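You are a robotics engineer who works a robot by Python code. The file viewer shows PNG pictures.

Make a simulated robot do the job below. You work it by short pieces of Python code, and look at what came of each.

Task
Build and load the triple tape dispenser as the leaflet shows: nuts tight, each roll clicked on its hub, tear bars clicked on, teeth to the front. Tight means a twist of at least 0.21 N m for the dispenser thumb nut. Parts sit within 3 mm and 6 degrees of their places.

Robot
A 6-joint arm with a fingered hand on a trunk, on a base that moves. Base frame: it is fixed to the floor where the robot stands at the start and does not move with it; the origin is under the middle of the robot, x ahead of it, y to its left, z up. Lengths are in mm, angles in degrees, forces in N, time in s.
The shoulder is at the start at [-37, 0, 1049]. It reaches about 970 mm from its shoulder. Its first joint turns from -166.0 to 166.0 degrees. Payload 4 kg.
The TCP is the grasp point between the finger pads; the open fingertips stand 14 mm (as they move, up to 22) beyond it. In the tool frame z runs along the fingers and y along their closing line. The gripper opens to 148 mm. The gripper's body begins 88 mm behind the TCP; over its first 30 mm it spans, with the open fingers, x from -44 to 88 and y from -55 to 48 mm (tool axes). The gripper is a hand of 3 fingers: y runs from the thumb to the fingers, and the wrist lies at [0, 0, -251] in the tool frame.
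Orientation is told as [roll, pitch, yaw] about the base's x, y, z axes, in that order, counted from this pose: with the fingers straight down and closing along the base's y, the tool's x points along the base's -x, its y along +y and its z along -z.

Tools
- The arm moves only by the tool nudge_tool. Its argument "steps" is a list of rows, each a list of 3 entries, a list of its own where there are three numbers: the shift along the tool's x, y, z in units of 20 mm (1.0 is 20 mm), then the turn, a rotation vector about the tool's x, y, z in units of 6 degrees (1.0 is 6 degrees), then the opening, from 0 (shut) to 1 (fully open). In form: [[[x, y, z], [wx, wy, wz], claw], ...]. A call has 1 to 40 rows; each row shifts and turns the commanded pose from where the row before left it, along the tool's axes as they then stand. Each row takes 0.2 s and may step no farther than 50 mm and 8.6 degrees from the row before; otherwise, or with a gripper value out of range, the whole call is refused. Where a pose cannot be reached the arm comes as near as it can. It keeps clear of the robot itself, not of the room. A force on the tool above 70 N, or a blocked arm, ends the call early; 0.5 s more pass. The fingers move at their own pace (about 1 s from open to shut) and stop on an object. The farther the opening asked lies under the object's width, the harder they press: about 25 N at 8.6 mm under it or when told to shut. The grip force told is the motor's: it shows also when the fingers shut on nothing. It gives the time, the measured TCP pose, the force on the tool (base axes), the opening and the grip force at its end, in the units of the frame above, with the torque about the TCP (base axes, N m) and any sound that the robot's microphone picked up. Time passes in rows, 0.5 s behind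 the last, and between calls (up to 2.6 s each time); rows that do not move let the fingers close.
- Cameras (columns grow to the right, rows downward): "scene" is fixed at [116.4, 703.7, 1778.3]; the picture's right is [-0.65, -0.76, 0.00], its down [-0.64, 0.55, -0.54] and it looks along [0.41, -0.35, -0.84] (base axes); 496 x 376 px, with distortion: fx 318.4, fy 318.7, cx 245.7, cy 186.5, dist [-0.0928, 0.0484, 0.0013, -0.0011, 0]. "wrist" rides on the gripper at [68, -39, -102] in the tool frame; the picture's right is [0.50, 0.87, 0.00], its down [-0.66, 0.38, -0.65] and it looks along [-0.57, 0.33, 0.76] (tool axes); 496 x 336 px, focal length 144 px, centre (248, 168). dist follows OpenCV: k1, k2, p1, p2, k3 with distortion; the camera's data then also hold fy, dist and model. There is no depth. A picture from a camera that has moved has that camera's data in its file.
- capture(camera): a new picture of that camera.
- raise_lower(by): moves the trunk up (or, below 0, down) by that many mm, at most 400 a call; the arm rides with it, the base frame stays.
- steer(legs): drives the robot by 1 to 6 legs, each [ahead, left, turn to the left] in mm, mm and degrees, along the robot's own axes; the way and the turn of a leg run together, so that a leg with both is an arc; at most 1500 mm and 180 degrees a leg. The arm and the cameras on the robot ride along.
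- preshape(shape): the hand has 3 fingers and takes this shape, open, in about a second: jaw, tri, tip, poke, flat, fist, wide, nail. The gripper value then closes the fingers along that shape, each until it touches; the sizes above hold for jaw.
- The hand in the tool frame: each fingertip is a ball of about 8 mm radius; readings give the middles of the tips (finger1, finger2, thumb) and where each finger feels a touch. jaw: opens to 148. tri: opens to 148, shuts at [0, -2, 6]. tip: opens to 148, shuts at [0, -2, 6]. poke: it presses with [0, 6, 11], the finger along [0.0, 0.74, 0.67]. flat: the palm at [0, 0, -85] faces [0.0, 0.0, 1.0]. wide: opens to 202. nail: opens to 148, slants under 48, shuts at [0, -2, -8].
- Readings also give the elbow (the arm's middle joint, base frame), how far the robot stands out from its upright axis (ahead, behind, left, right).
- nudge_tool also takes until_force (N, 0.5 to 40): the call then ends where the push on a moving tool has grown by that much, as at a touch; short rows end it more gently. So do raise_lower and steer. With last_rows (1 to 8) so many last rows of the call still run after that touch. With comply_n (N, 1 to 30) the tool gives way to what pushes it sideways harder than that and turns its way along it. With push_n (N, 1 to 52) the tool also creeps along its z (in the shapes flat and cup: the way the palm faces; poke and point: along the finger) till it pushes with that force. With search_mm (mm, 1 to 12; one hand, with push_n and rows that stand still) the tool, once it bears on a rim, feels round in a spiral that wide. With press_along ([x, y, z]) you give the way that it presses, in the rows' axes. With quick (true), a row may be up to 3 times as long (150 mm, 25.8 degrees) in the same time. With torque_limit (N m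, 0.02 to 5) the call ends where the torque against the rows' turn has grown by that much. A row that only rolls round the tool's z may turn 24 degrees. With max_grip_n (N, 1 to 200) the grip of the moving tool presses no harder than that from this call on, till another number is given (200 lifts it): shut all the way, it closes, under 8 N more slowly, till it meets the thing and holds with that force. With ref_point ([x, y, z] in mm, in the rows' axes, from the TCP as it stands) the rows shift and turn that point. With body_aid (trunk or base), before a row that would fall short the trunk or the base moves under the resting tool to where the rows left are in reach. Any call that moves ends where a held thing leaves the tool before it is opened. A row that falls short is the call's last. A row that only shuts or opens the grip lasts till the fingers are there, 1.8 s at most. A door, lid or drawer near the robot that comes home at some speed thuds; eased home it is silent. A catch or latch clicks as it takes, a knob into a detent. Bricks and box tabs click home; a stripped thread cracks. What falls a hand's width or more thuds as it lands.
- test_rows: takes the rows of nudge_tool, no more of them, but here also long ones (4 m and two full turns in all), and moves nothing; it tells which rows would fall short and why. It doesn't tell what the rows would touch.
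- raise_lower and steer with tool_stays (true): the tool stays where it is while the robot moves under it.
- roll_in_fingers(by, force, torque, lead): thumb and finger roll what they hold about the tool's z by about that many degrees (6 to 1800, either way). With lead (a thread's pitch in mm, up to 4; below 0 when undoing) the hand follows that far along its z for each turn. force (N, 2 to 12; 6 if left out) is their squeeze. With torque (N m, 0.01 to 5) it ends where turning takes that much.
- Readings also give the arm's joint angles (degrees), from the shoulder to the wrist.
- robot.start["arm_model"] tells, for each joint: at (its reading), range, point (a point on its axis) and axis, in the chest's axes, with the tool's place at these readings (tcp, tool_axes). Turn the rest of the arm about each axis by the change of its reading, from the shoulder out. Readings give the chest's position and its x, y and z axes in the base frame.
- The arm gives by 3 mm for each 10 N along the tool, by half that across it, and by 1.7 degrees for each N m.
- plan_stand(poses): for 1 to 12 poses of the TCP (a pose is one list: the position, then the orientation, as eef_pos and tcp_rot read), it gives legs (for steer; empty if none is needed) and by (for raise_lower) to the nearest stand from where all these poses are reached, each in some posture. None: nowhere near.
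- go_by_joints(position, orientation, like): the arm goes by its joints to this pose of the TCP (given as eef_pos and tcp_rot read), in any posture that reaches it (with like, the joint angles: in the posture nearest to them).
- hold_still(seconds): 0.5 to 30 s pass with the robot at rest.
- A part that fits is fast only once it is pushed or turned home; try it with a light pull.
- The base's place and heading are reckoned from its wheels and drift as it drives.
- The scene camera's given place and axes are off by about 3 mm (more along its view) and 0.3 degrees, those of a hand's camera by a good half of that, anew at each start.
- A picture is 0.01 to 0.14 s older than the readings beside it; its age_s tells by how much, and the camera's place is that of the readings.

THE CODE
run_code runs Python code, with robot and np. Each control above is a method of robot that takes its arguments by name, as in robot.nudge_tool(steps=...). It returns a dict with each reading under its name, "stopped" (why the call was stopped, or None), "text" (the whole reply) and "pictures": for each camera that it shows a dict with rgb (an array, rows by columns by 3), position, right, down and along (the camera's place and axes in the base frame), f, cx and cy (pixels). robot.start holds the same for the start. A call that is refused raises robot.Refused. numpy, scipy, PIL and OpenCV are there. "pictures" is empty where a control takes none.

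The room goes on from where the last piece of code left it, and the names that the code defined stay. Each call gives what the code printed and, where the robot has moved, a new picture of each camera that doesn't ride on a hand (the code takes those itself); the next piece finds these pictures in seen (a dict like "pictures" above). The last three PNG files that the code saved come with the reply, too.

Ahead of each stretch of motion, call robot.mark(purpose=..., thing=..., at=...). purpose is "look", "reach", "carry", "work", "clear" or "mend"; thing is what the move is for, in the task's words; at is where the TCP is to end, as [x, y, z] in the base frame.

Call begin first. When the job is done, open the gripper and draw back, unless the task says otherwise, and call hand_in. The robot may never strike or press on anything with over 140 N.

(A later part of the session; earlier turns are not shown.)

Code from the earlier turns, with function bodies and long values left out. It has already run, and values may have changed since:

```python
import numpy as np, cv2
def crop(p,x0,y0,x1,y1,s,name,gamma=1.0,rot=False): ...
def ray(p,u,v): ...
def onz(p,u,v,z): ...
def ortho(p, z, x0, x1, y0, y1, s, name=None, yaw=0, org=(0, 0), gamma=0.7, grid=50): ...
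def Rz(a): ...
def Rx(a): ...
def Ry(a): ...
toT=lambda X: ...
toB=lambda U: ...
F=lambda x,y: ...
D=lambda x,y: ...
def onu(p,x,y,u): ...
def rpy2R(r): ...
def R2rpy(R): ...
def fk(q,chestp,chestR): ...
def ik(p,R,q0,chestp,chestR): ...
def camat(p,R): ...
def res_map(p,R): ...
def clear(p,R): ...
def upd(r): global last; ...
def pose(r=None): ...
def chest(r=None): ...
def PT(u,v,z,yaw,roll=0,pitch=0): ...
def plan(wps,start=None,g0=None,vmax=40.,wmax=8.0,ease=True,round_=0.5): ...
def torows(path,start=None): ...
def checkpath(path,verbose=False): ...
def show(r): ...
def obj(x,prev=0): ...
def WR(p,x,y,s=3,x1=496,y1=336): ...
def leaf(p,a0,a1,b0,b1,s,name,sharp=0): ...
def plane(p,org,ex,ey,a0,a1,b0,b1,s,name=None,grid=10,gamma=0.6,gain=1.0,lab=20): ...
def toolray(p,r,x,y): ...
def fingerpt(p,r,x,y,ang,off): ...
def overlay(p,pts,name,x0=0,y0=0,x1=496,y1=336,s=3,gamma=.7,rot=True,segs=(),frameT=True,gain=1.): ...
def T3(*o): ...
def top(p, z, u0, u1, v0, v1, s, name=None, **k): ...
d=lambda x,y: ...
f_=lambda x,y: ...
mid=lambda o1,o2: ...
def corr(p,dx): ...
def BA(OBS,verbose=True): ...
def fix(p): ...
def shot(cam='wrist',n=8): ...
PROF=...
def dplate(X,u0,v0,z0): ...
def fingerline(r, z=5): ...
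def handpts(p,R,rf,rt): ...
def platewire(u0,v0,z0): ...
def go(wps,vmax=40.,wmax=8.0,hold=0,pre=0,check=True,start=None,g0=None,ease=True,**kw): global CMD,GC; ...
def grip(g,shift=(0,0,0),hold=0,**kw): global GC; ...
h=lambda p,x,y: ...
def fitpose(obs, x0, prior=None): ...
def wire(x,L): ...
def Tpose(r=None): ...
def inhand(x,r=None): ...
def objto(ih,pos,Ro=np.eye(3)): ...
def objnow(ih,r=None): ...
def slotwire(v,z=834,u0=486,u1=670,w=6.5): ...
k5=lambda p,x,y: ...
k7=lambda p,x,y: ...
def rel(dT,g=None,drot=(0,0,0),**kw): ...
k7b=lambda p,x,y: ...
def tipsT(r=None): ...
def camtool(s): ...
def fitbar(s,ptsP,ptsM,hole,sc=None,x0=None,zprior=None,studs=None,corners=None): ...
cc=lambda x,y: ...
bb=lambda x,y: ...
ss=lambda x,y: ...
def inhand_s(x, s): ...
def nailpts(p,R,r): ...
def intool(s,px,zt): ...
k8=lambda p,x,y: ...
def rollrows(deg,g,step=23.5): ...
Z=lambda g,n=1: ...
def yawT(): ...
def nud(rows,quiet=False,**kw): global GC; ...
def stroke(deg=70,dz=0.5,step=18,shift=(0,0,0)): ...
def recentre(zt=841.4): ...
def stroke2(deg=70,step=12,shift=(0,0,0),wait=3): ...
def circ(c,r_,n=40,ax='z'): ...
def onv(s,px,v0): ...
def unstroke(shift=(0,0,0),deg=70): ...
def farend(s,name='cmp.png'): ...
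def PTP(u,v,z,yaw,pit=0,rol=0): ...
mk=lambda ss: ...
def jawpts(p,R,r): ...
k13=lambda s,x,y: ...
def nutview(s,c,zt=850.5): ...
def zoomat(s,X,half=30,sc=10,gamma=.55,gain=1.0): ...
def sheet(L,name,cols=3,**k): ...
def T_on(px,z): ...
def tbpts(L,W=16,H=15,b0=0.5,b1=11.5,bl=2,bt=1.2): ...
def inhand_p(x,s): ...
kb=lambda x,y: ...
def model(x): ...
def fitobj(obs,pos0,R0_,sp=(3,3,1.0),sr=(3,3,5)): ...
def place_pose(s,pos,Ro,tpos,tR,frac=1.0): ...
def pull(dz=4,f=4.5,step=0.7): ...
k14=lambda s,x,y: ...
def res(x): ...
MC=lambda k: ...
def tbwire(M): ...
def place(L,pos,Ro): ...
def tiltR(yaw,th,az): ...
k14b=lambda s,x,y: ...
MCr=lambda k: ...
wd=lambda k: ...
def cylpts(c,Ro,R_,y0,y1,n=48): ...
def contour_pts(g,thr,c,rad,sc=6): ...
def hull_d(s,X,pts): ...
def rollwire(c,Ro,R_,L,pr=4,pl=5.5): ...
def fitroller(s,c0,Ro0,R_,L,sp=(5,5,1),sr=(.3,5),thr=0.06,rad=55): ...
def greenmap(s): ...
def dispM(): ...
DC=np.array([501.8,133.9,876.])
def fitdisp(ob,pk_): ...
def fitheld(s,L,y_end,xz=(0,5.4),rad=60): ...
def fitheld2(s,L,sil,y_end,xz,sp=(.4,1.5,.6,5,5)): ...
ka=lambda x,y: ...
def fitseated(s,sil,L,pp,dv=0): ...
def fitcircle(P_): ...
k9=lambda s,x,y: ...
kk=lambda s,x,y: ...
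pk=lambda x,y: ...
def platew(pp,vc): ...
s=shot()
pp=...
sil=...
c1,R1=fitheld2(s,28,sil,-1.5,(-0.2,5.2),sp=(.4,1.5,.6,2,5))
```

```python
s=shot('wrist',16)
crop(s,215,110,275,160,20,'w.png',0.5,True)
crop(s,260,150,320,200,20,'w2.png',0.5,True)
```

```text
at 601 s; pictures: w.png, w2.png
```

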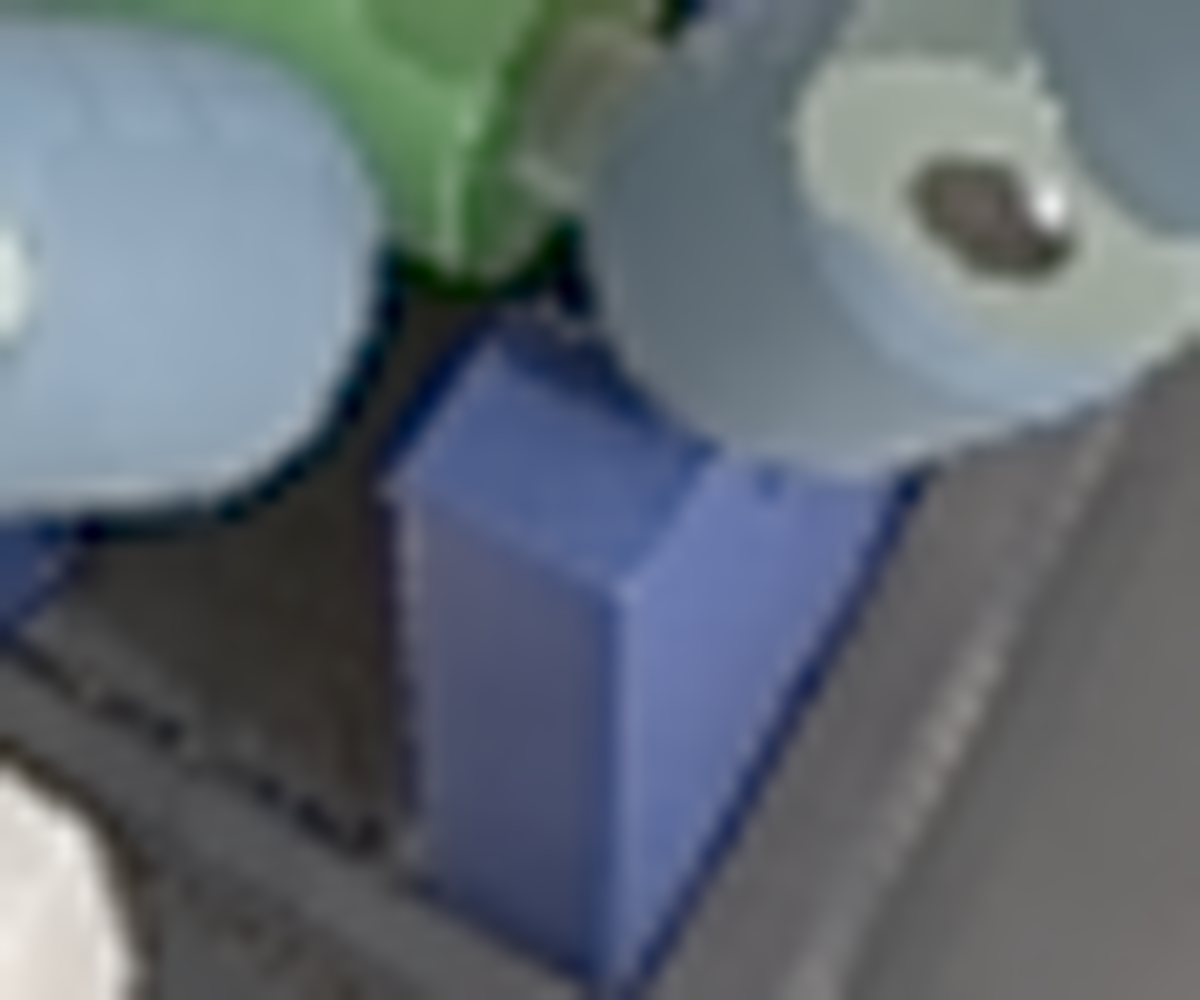

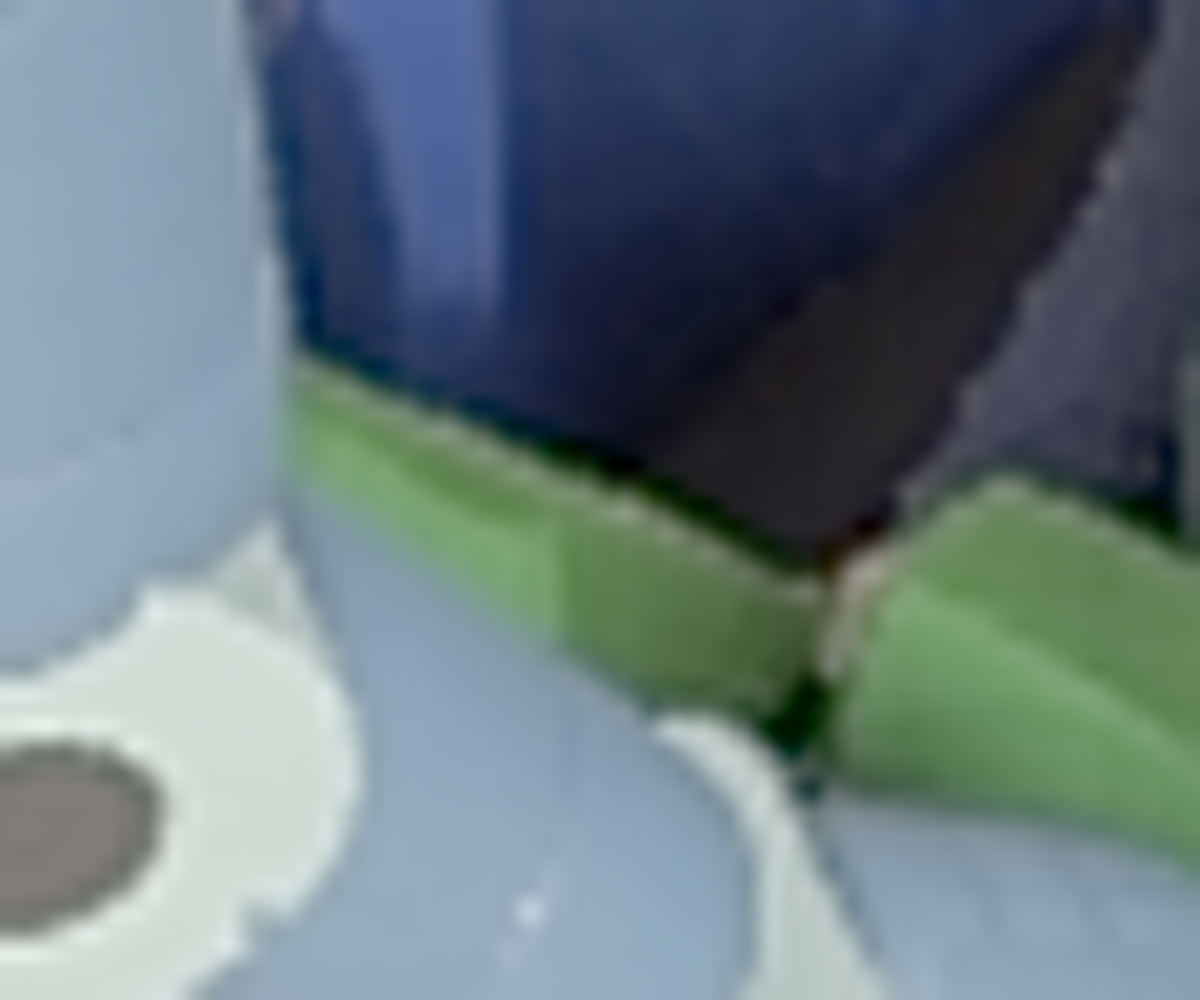

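```python
kz=lambda x,y:WR(s,x,y,20,275,160); kz2=lambda x,y:WR(s,x,y,20,320,200)
def onv(q,v):
    o,d=ray(*q); o=toT(o); d=toT(d); return o+d*(v-o[1])/d[1]
Pc,Rc=camtool(s); print(Pc)
for nm,q in [('fl',(385,480)),('fr',(622,590)),('bl',(500,325)),('br',(725,455))]:
    print(nm,toT(onz(*kz(*q),877)).round(1),toT(onz(*kz(*q),876)).round(1))
for v_ in (53,53.5,54): print(onv(kz(770,495),v_),onv(kz(622,590),v_),onv(kz(615,990),v_))
sil=[kz2(*q) for q in [(310,352),(450,410),(600,475),(700,522),(790,570)]]
fitseated(s,sil,52,pp)
```

```text
[502.3  68.5 888.5]
fl [485.5  64.7 877. ] [485.9  65.  876. ]
fr [486.2  53.2 877. ] [486.6  53.4 876. ]
bl [494.7  64.3 877. ] [495.2  64.6 876. ]
br [494.   52.4 877. ] [494.5  52.6 876. ]
[501.5  53.  860.7] [485.7  53.  878. ] [486.9  53.  827.8]
[502.8  53.5 858.1] [486.7  53.5 875.8] [487.9  53.5 824.6]
[504.1  54.  855.6] [487.7  54.  873.5] [488.9  54.  821.3]
dv,dz,slope,du [ 4.3 -6.9 -2.4 -0. ] [ 0.1 -0.1 -0.1  0.1  0.  -0.  -0. ]
at 601 s; pictures: none, as the robot has not moved
```

```python
robot.mark(purpose="clear",thing="narrow roller",at=toB([502,69,889]).tolist())
r=grip(26/148,hold=2)
s=shot('wrist',16); crop(s,180,90,330,210,9,'w2.png',0.55,True)
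```

```text
t 602.9 T: [501.8  69.5 888. ] rpyT [ 0.3  0.1 -0.1] F [0.7 0.4 0.1] M [0.0, 0.0, 0.02] w 26.2 ff 0.0 q [31.1, 27.8, 0.0, 129.5, 8.8, 18.7, -131.8]
    mean force: [0.38, 0.13, -0.03]
    fingertips: [[18.3, 10.1, 5.1], [-17.5, 9.6, 5.8], [-0.4, -20.7, 5.1]]
    joints allow a turn about the tool's z of: [300.0, -40.0]
    stops so far: 1
at 603 s; pictures: scene, w2.png
```

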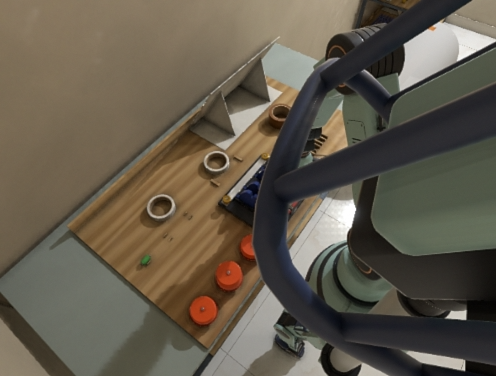

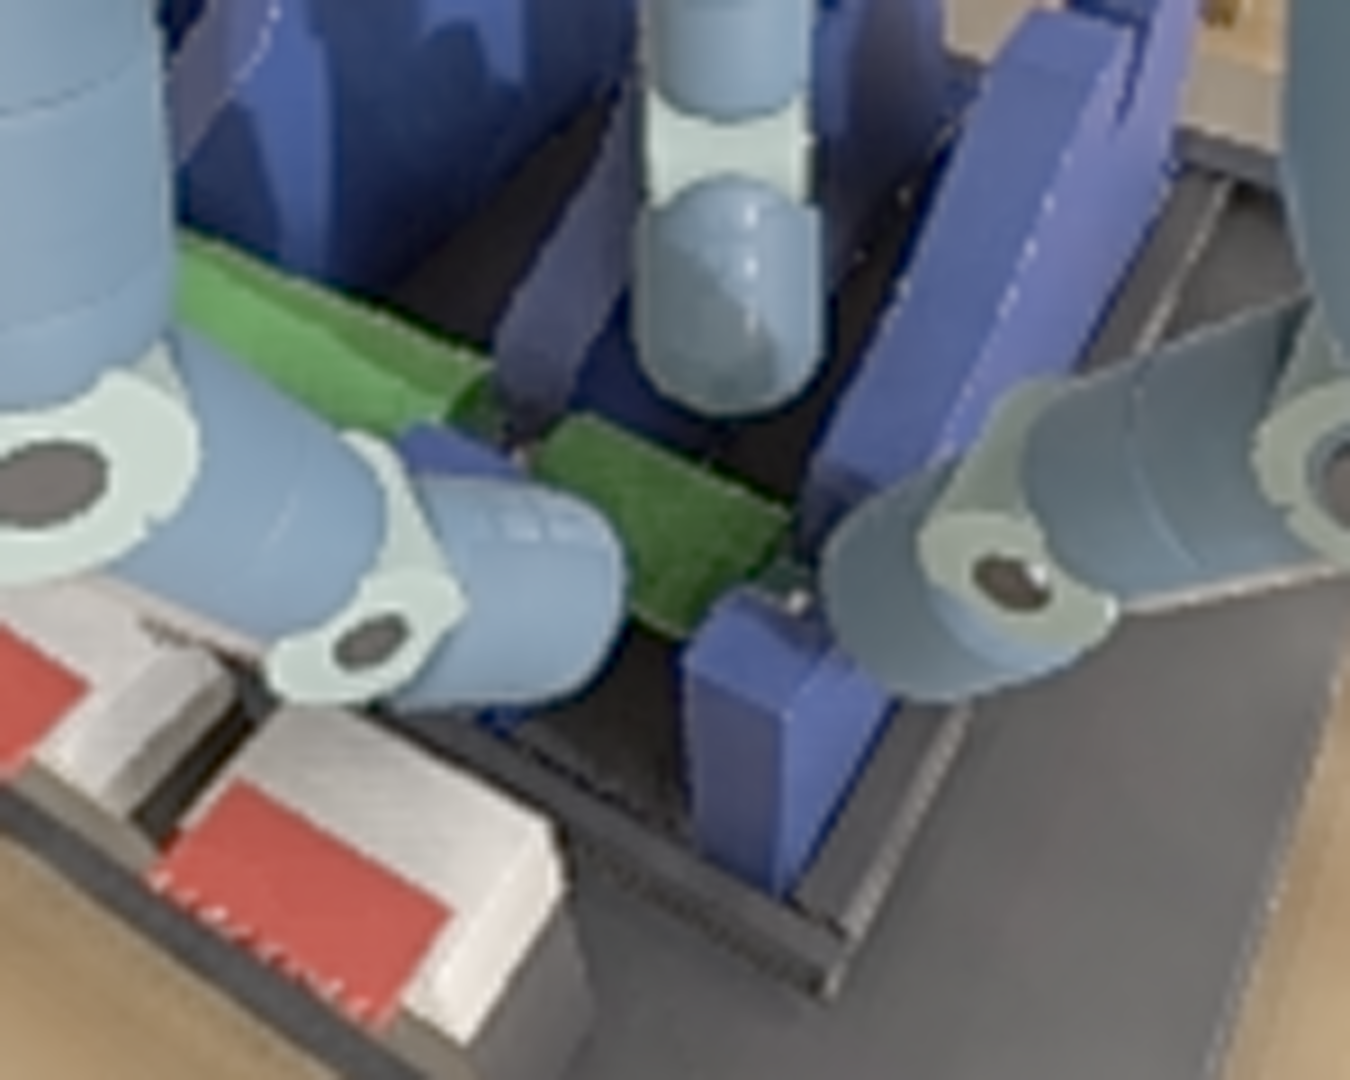

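```python
pp,Rd=fitdisp([('P1fl',(680,660)),('P1fr',(784,712)),('P1bl',(728,590)),('RTb+',(550,818)),('RRb-',(238,778)),('RRb+',(455,911)),('WRb+',(92,686)),('P2bl',(415,421))],pk)
silN=[pk(*q) for q in [(590,417),(650,446),(720,479),(785,510),(680,637),(640,618),(545,440),(565,418)]]
silW=[pk(*q) for q in [(190,230),(260,261),(340,298),(420,335),(490,368)]]
a=fitseated(s,silN,28,pp,80.35-133.9); b=fitseated(s,silW,52,pp)
overlay(s,[],'w.png',180,90,330,210,9,0.55,segs=rollwire(*a,9,28)+rollwire(*b,9,52)+platew(pp,59.5)+platew(pp,101.2))
crop(s,220,120,290,180,18,'w2.png',0.5,True)
```

```text
pos [501.8 133.6 877. ] rpy [0.2 0.6 0.1] sd [0.2 0.2 0.4 0.3 0.3 0.2] rms 0.54
dv,dz,slope,du [-2.  -8.6  0.1  0.2] [ 0.   0.1  0.1  0.2  0.4  0.2  0.1 -0.2  0.2  0. ]
dv,dz,slope,du [-1.  -7.9 -0.7 -0. ] [ 0.  -0.1 -0.   0.   0.  -0.  -0. ]
at 603 s; pictures: w.png, w2.png
```

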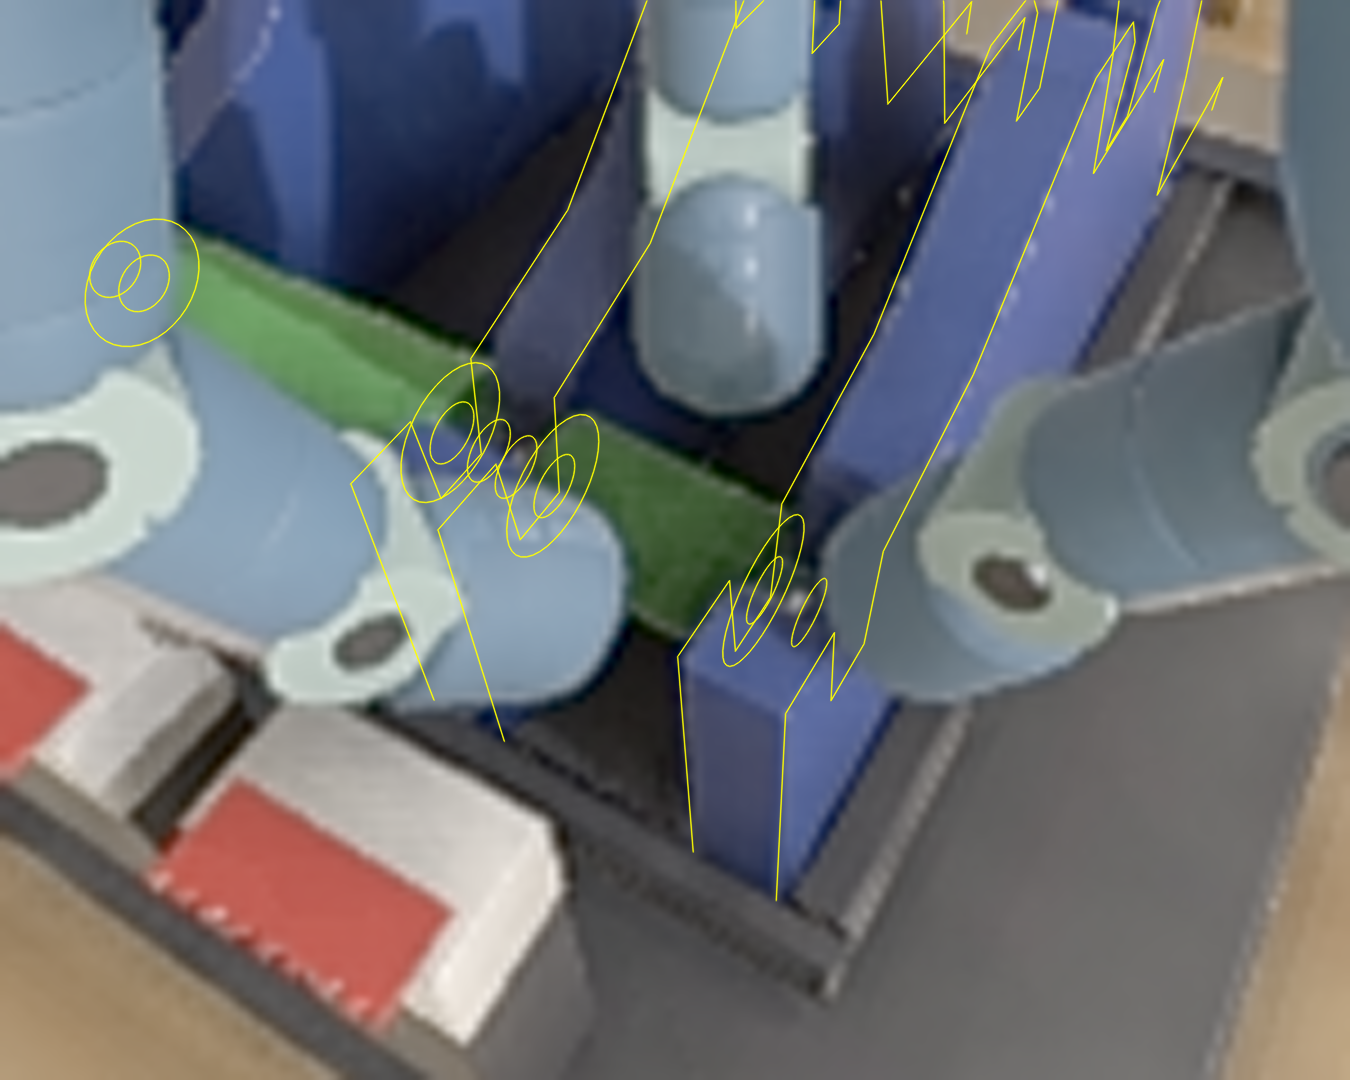

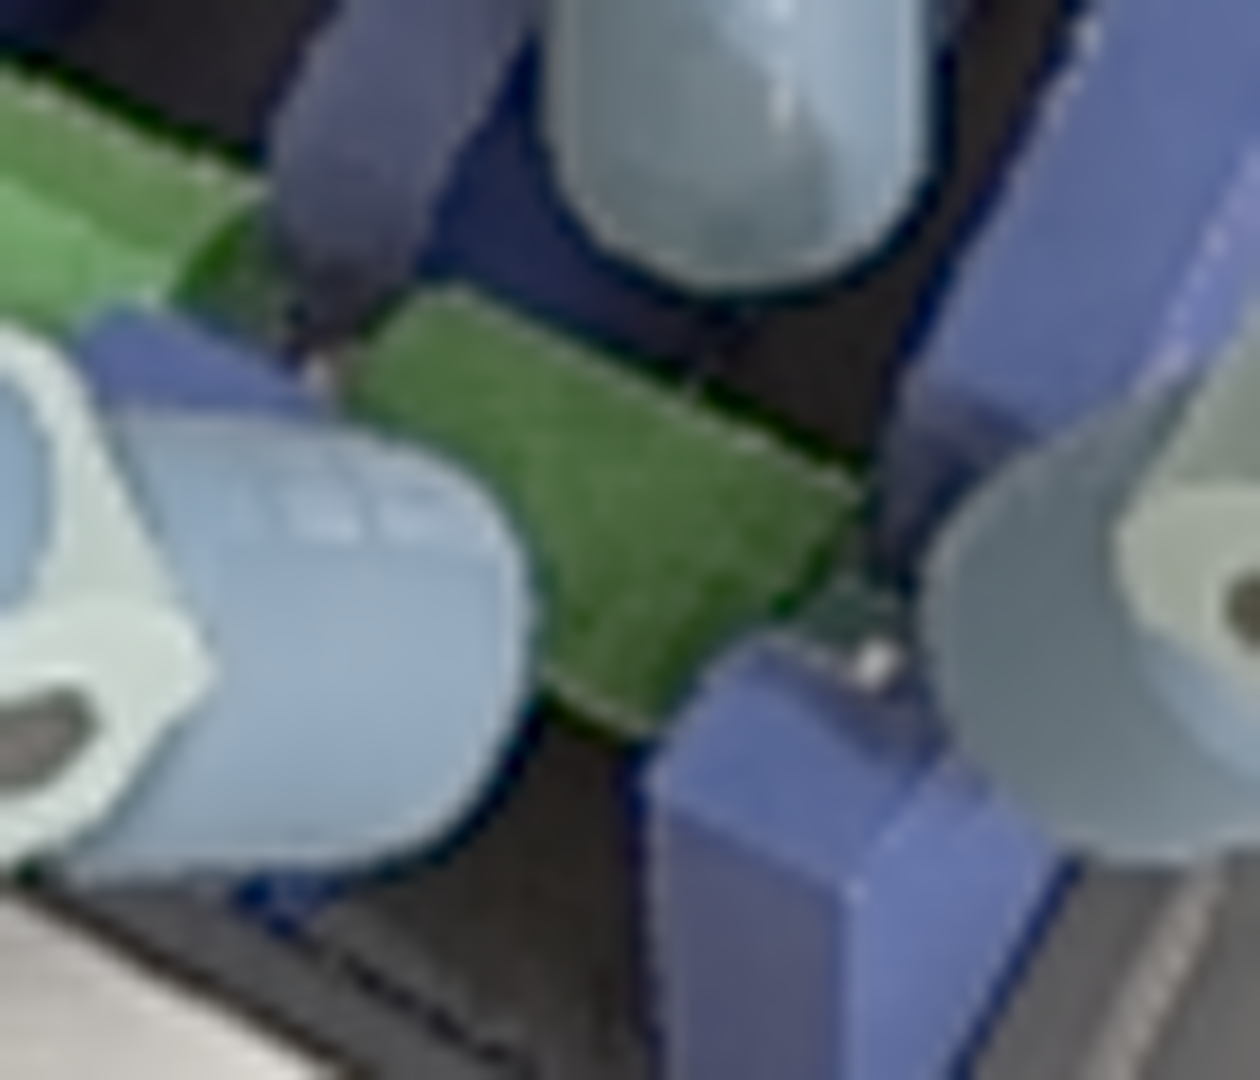

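```python
robot.mark(purpose="reach",thing="narrow roller",at=toB([733,574,824.5]).tolist())
g=66/148
r=go([rel([0,0,22],26/148),PT(520,100,945,0)+(30/148,),PT(610,260,950,0)+(g,),PT(715,530,895,0)+(g,),PT(733,573,862,0)+(g,),PT(733,574,846,0)+(g,)],vmax=38,hold=1)
s=shot(); cF,RF=fitroller(s,[733,564,818],np.eye(3),9,28,thr=0.08)
overlay(s,[],'w.png',180,90,330,210,9,0.7,segs=rollwire(cF,RF,9,28)); print(camtool(s)[0])
crop(s,0,0,496,336,3,'w2.png',0.7,True)
```

```text
rows 18 ik err 0.0 qmin [ -31.    18.8   73.9   -3.7   21.7 -131.1] qmax [ 31.5  56.  129.6   7.8  46.9 -59.1]
t 607.1 T: [730.8 576.2 846.1] rpyT [0.  0.  0.3] F [0.2 0.3 0.1] M [-0.01, 0.0, 0.02] w 66.1 ff 0.0 q [-31.2, 55.9, 0.0, 74.0, -3.6, 45.7, -59.4]
    fingertips: [[34.9, 21.0, 5.8], [-36.2, 20.9, 6.1], [-0.4, -40.7, 6.0]]
    joints allow a turn about the tool's z of: [230.0, -110.0]
    stops so far: 1
roller [735.5 563.5 817.6] [0.  0.  0.8]
[731.8 573.6 846.6]
at 607 s; pictures: scene, w.png, w2.png
```

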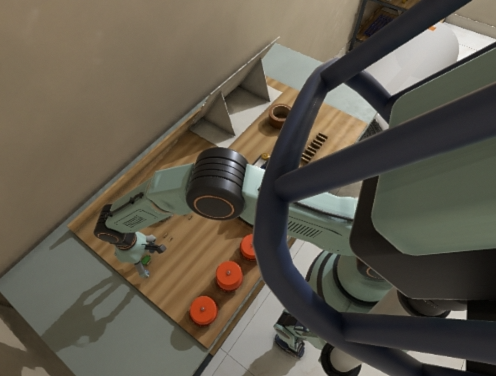

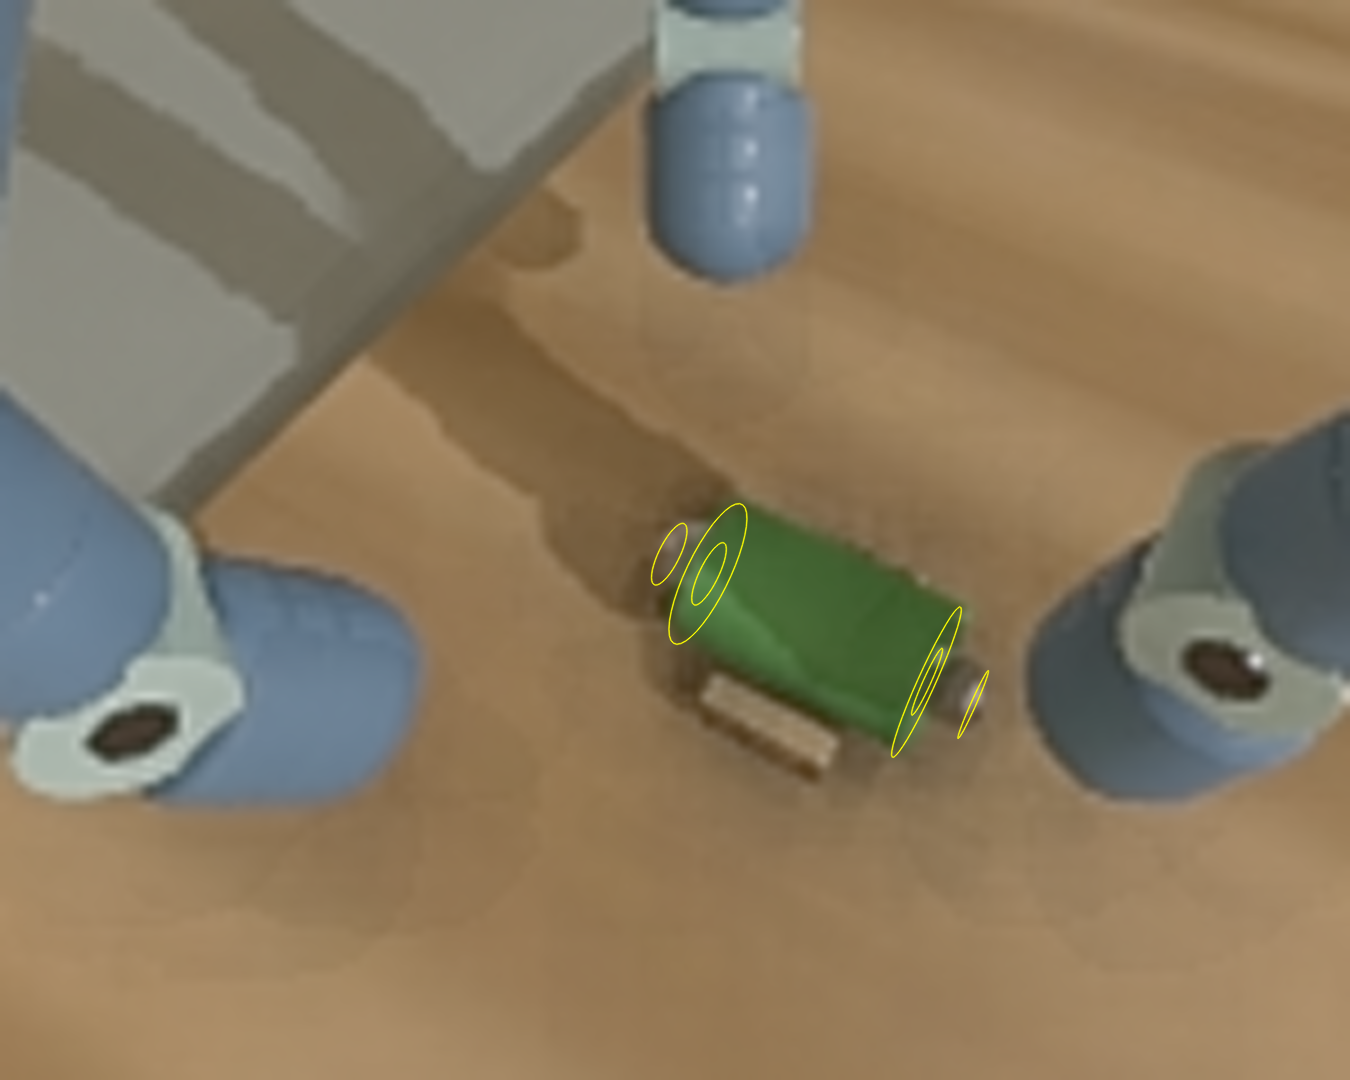

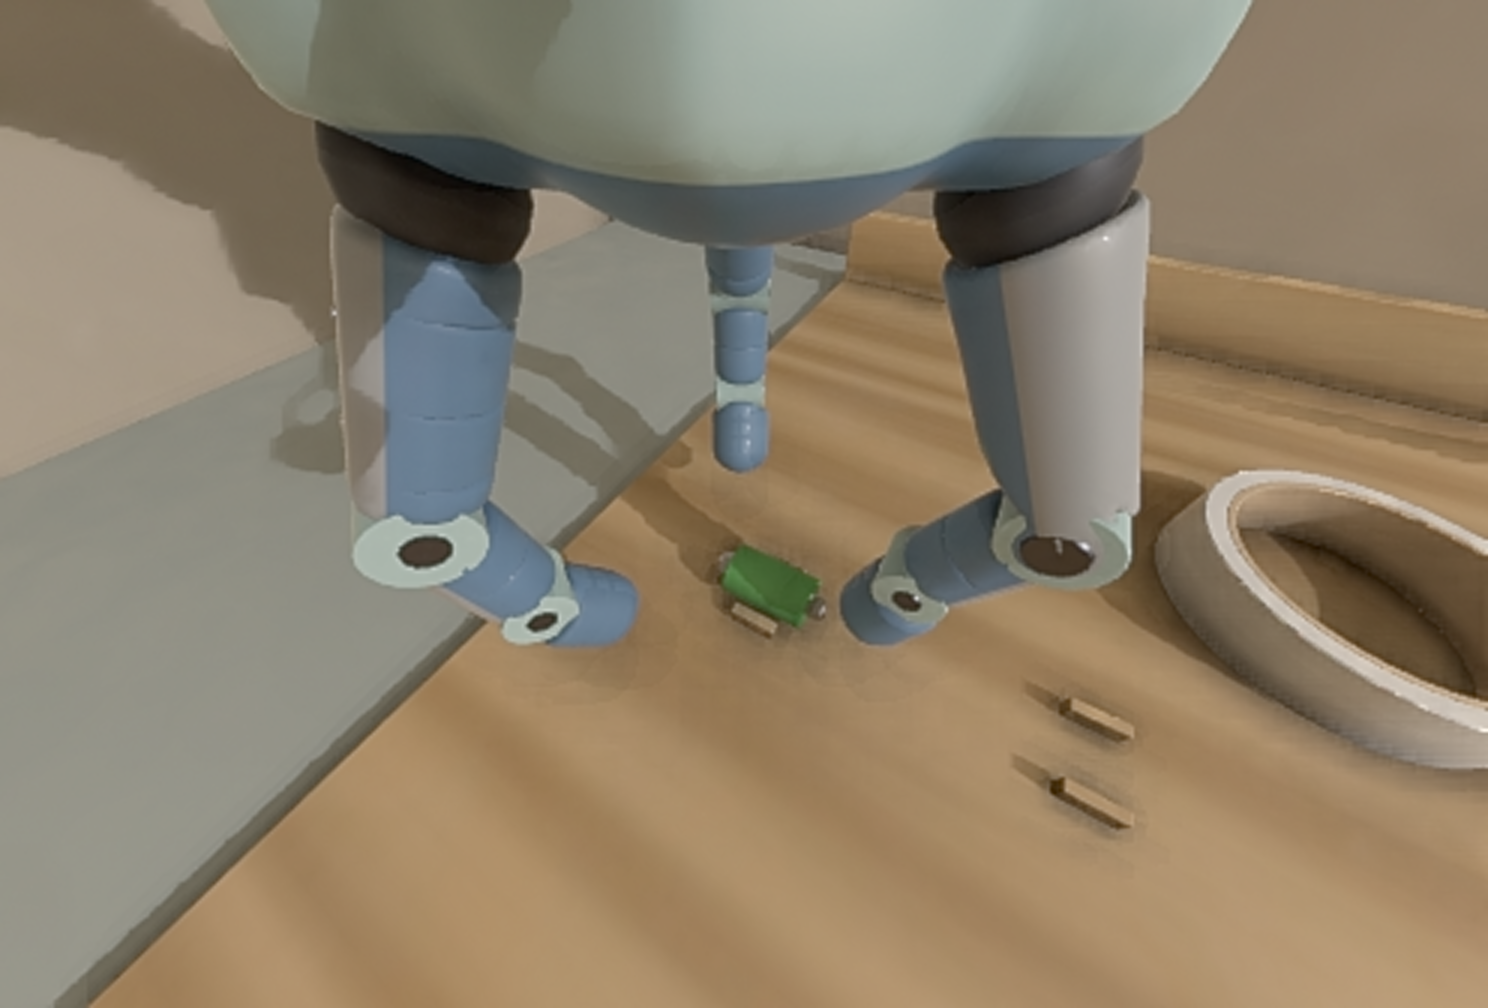

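```python
r=go([rel([3.6,-1,-8],g),rel([3.6,-1,-26],g)],vmax=5,until_force=2.5)
s=shot(); cF,RF=fitroller(s,cF,RF,9,28,thr=0.08); print(cF-camtool(s)[0])
overlay(s,[],'w.png',180,90,330,210,9,0.7,segs=rollwire(cF,RF,9,28))
```

```text
rows 7 ik err 0.0 qmin [-31.2  56.2  72.4  -3.8  44.2 -59.4] qmax [-30.9  59.   73.8  -3.7  45.6 -59.2]
t 609.1 T: [735.7 572.9 823.7] rpyT [ 0.1 -0.1  0.3] F [0.1 0.2 0.6] M [0.02, 0.01, 0.06] w 66.5 ff 0.1 q [-30.7, 58.7, 0.0, 72.3, -3.6, 44.5, -59.8]
    fingertips: [[36.2, 20.5, 7.1], [-36.2, 20.9, 6.1], [-0.4, -40.7, 6.0]]
    touch: [-, [-36.5, 19.9, 15.1], -]
    joints allow a turn about the tool's z of: [230.0, -110.0]
    stops so far: 1
    stopped in row 7: the force on the tool changed by as much as was asked; the commanded pose now lies on the row's line, as far along as the tool got
roller [734.2 563.5 818.9] [-0.   0.   0.6]
[-1.1 -9.4 -4.6]
at 609 s; pictures: scene, w.png
```

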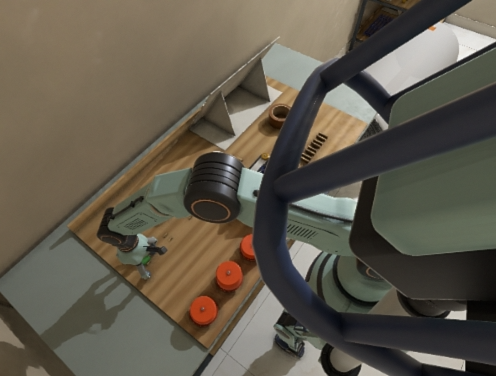

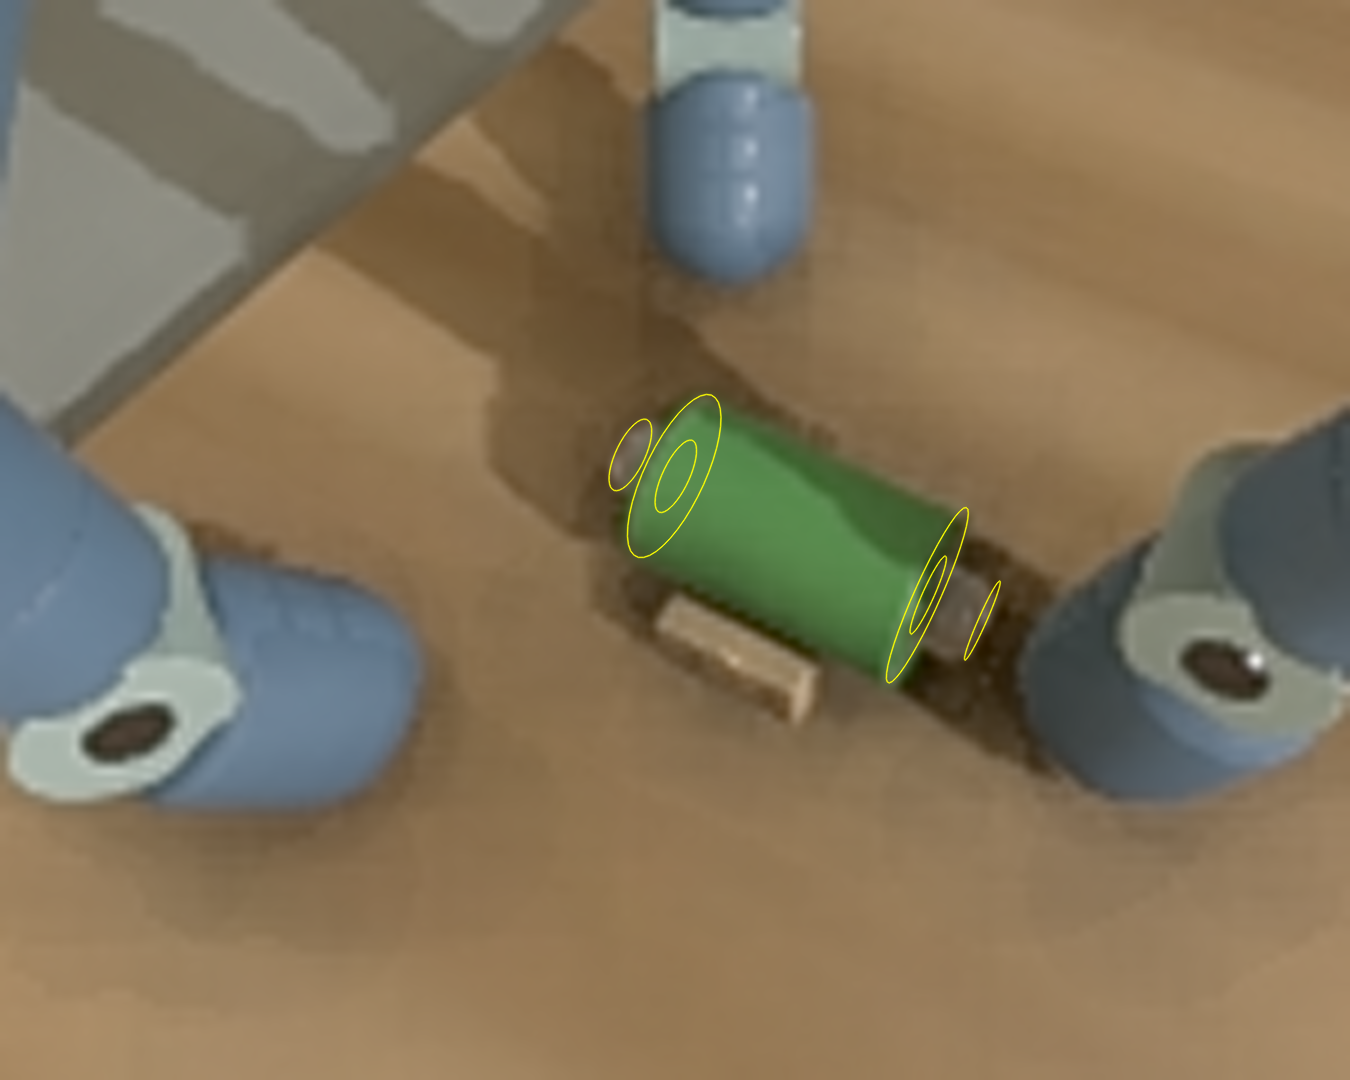

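```python
r=grip(0,hold=5,max_grip_n=14,push_n=2)
s=shot(); crop(s,180,90,330,210,9,'w.png',0.7,True)
```

```text
t 612.6 T: [734.5 573.  824. ] rpyT [ 0.1 -0.1  0.3] F [0.3 0.8 2.2] M [0.05, -0.0, 0.02] w 0.0 ff 0.1 q [-30.8, 58.6, 0.0, 72.5, -3.6, 44.5, -59.7]
    mean force: [0.81, 0.83, 1.62]
    fingertips: [[9.7, 6.0, 5.5], [-9.7, 6.0, 5.4], [-0.4, -6.0, 6.0]]
    touch: [-, [-8.4, 2.0, 12.1], -]
    joints allow a turn about the tool's z of: [230.0, -110.0]
    stops so far: 1
    stopped in row 6: the held thing left the tool; the commanded pose is now the measured one
at 613 s; pictures: scene, w.png
```

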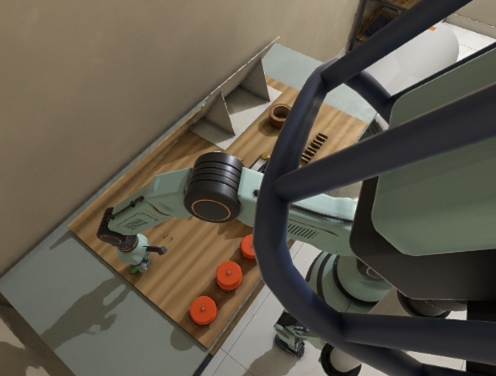

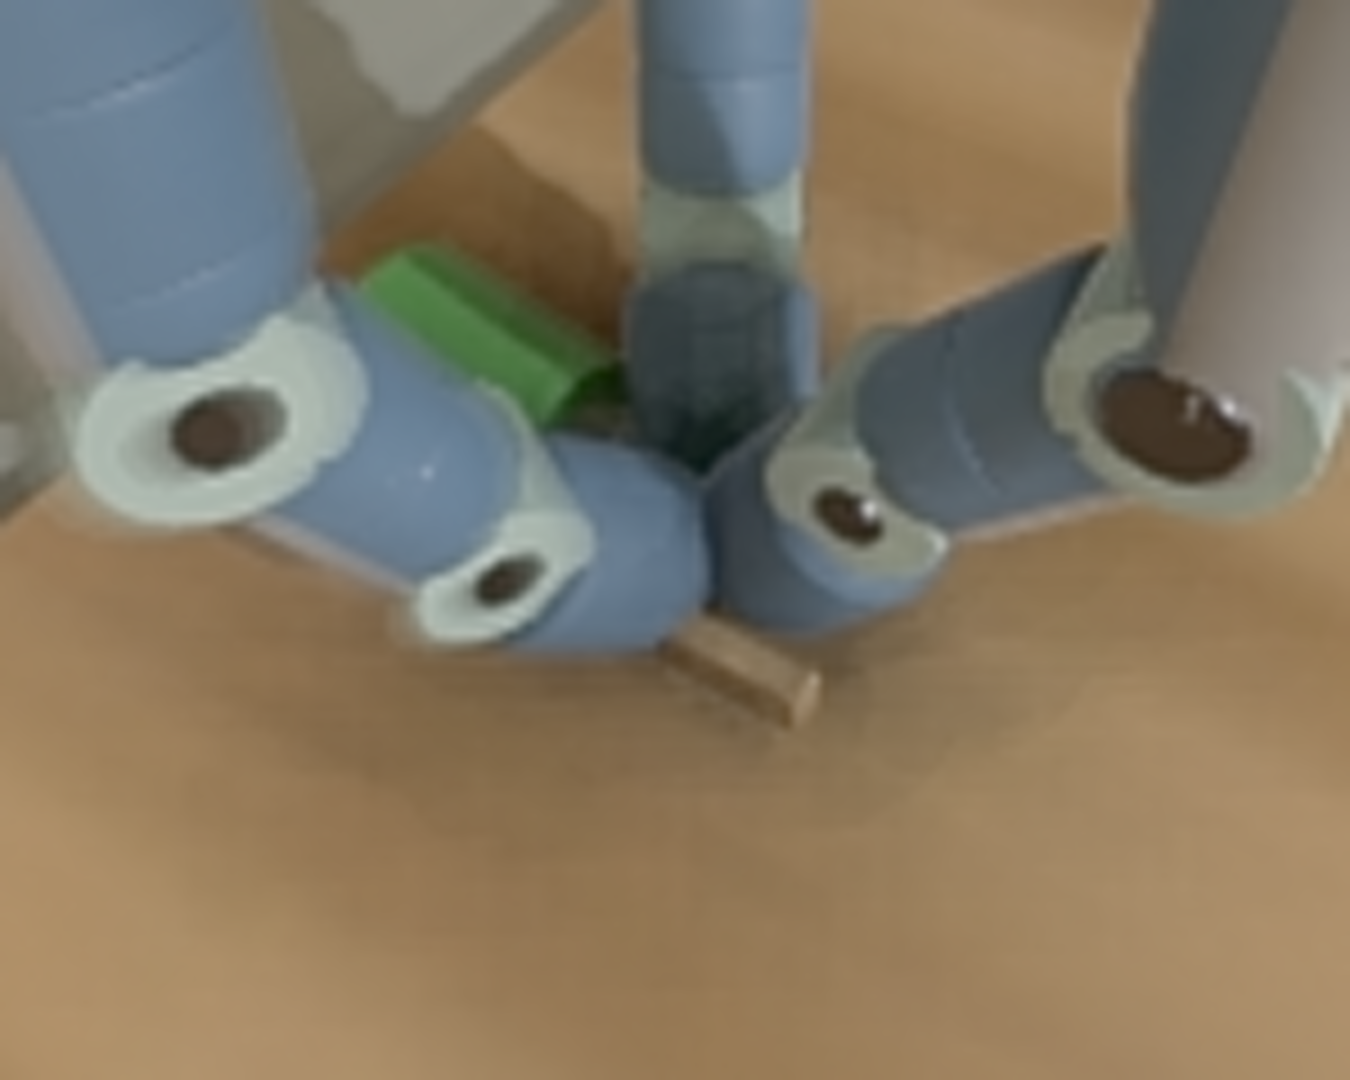

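```python
s=shot(); crop(s,180,90,330,210,9,'w.png',0.7,True)
sc=shot('scene'); crop(sc,100,220,190,300,12,'sc.png',0.8)
cF,RF=fitroller(s,[735,600,818],np.eye(3),9,28,thr=0.08,sp=(8,8,.5),sr=(.3,15))
overlay(s,[],'w2.png',180,90,330,210,9,0.7,segs=rollwire(cF,RF,9,28))
```

```text
roller [736.3 603.7 818. ] [-0.   0.  -8.5]
at 613 s; pictures: w.png, sc.png, w2.png
```

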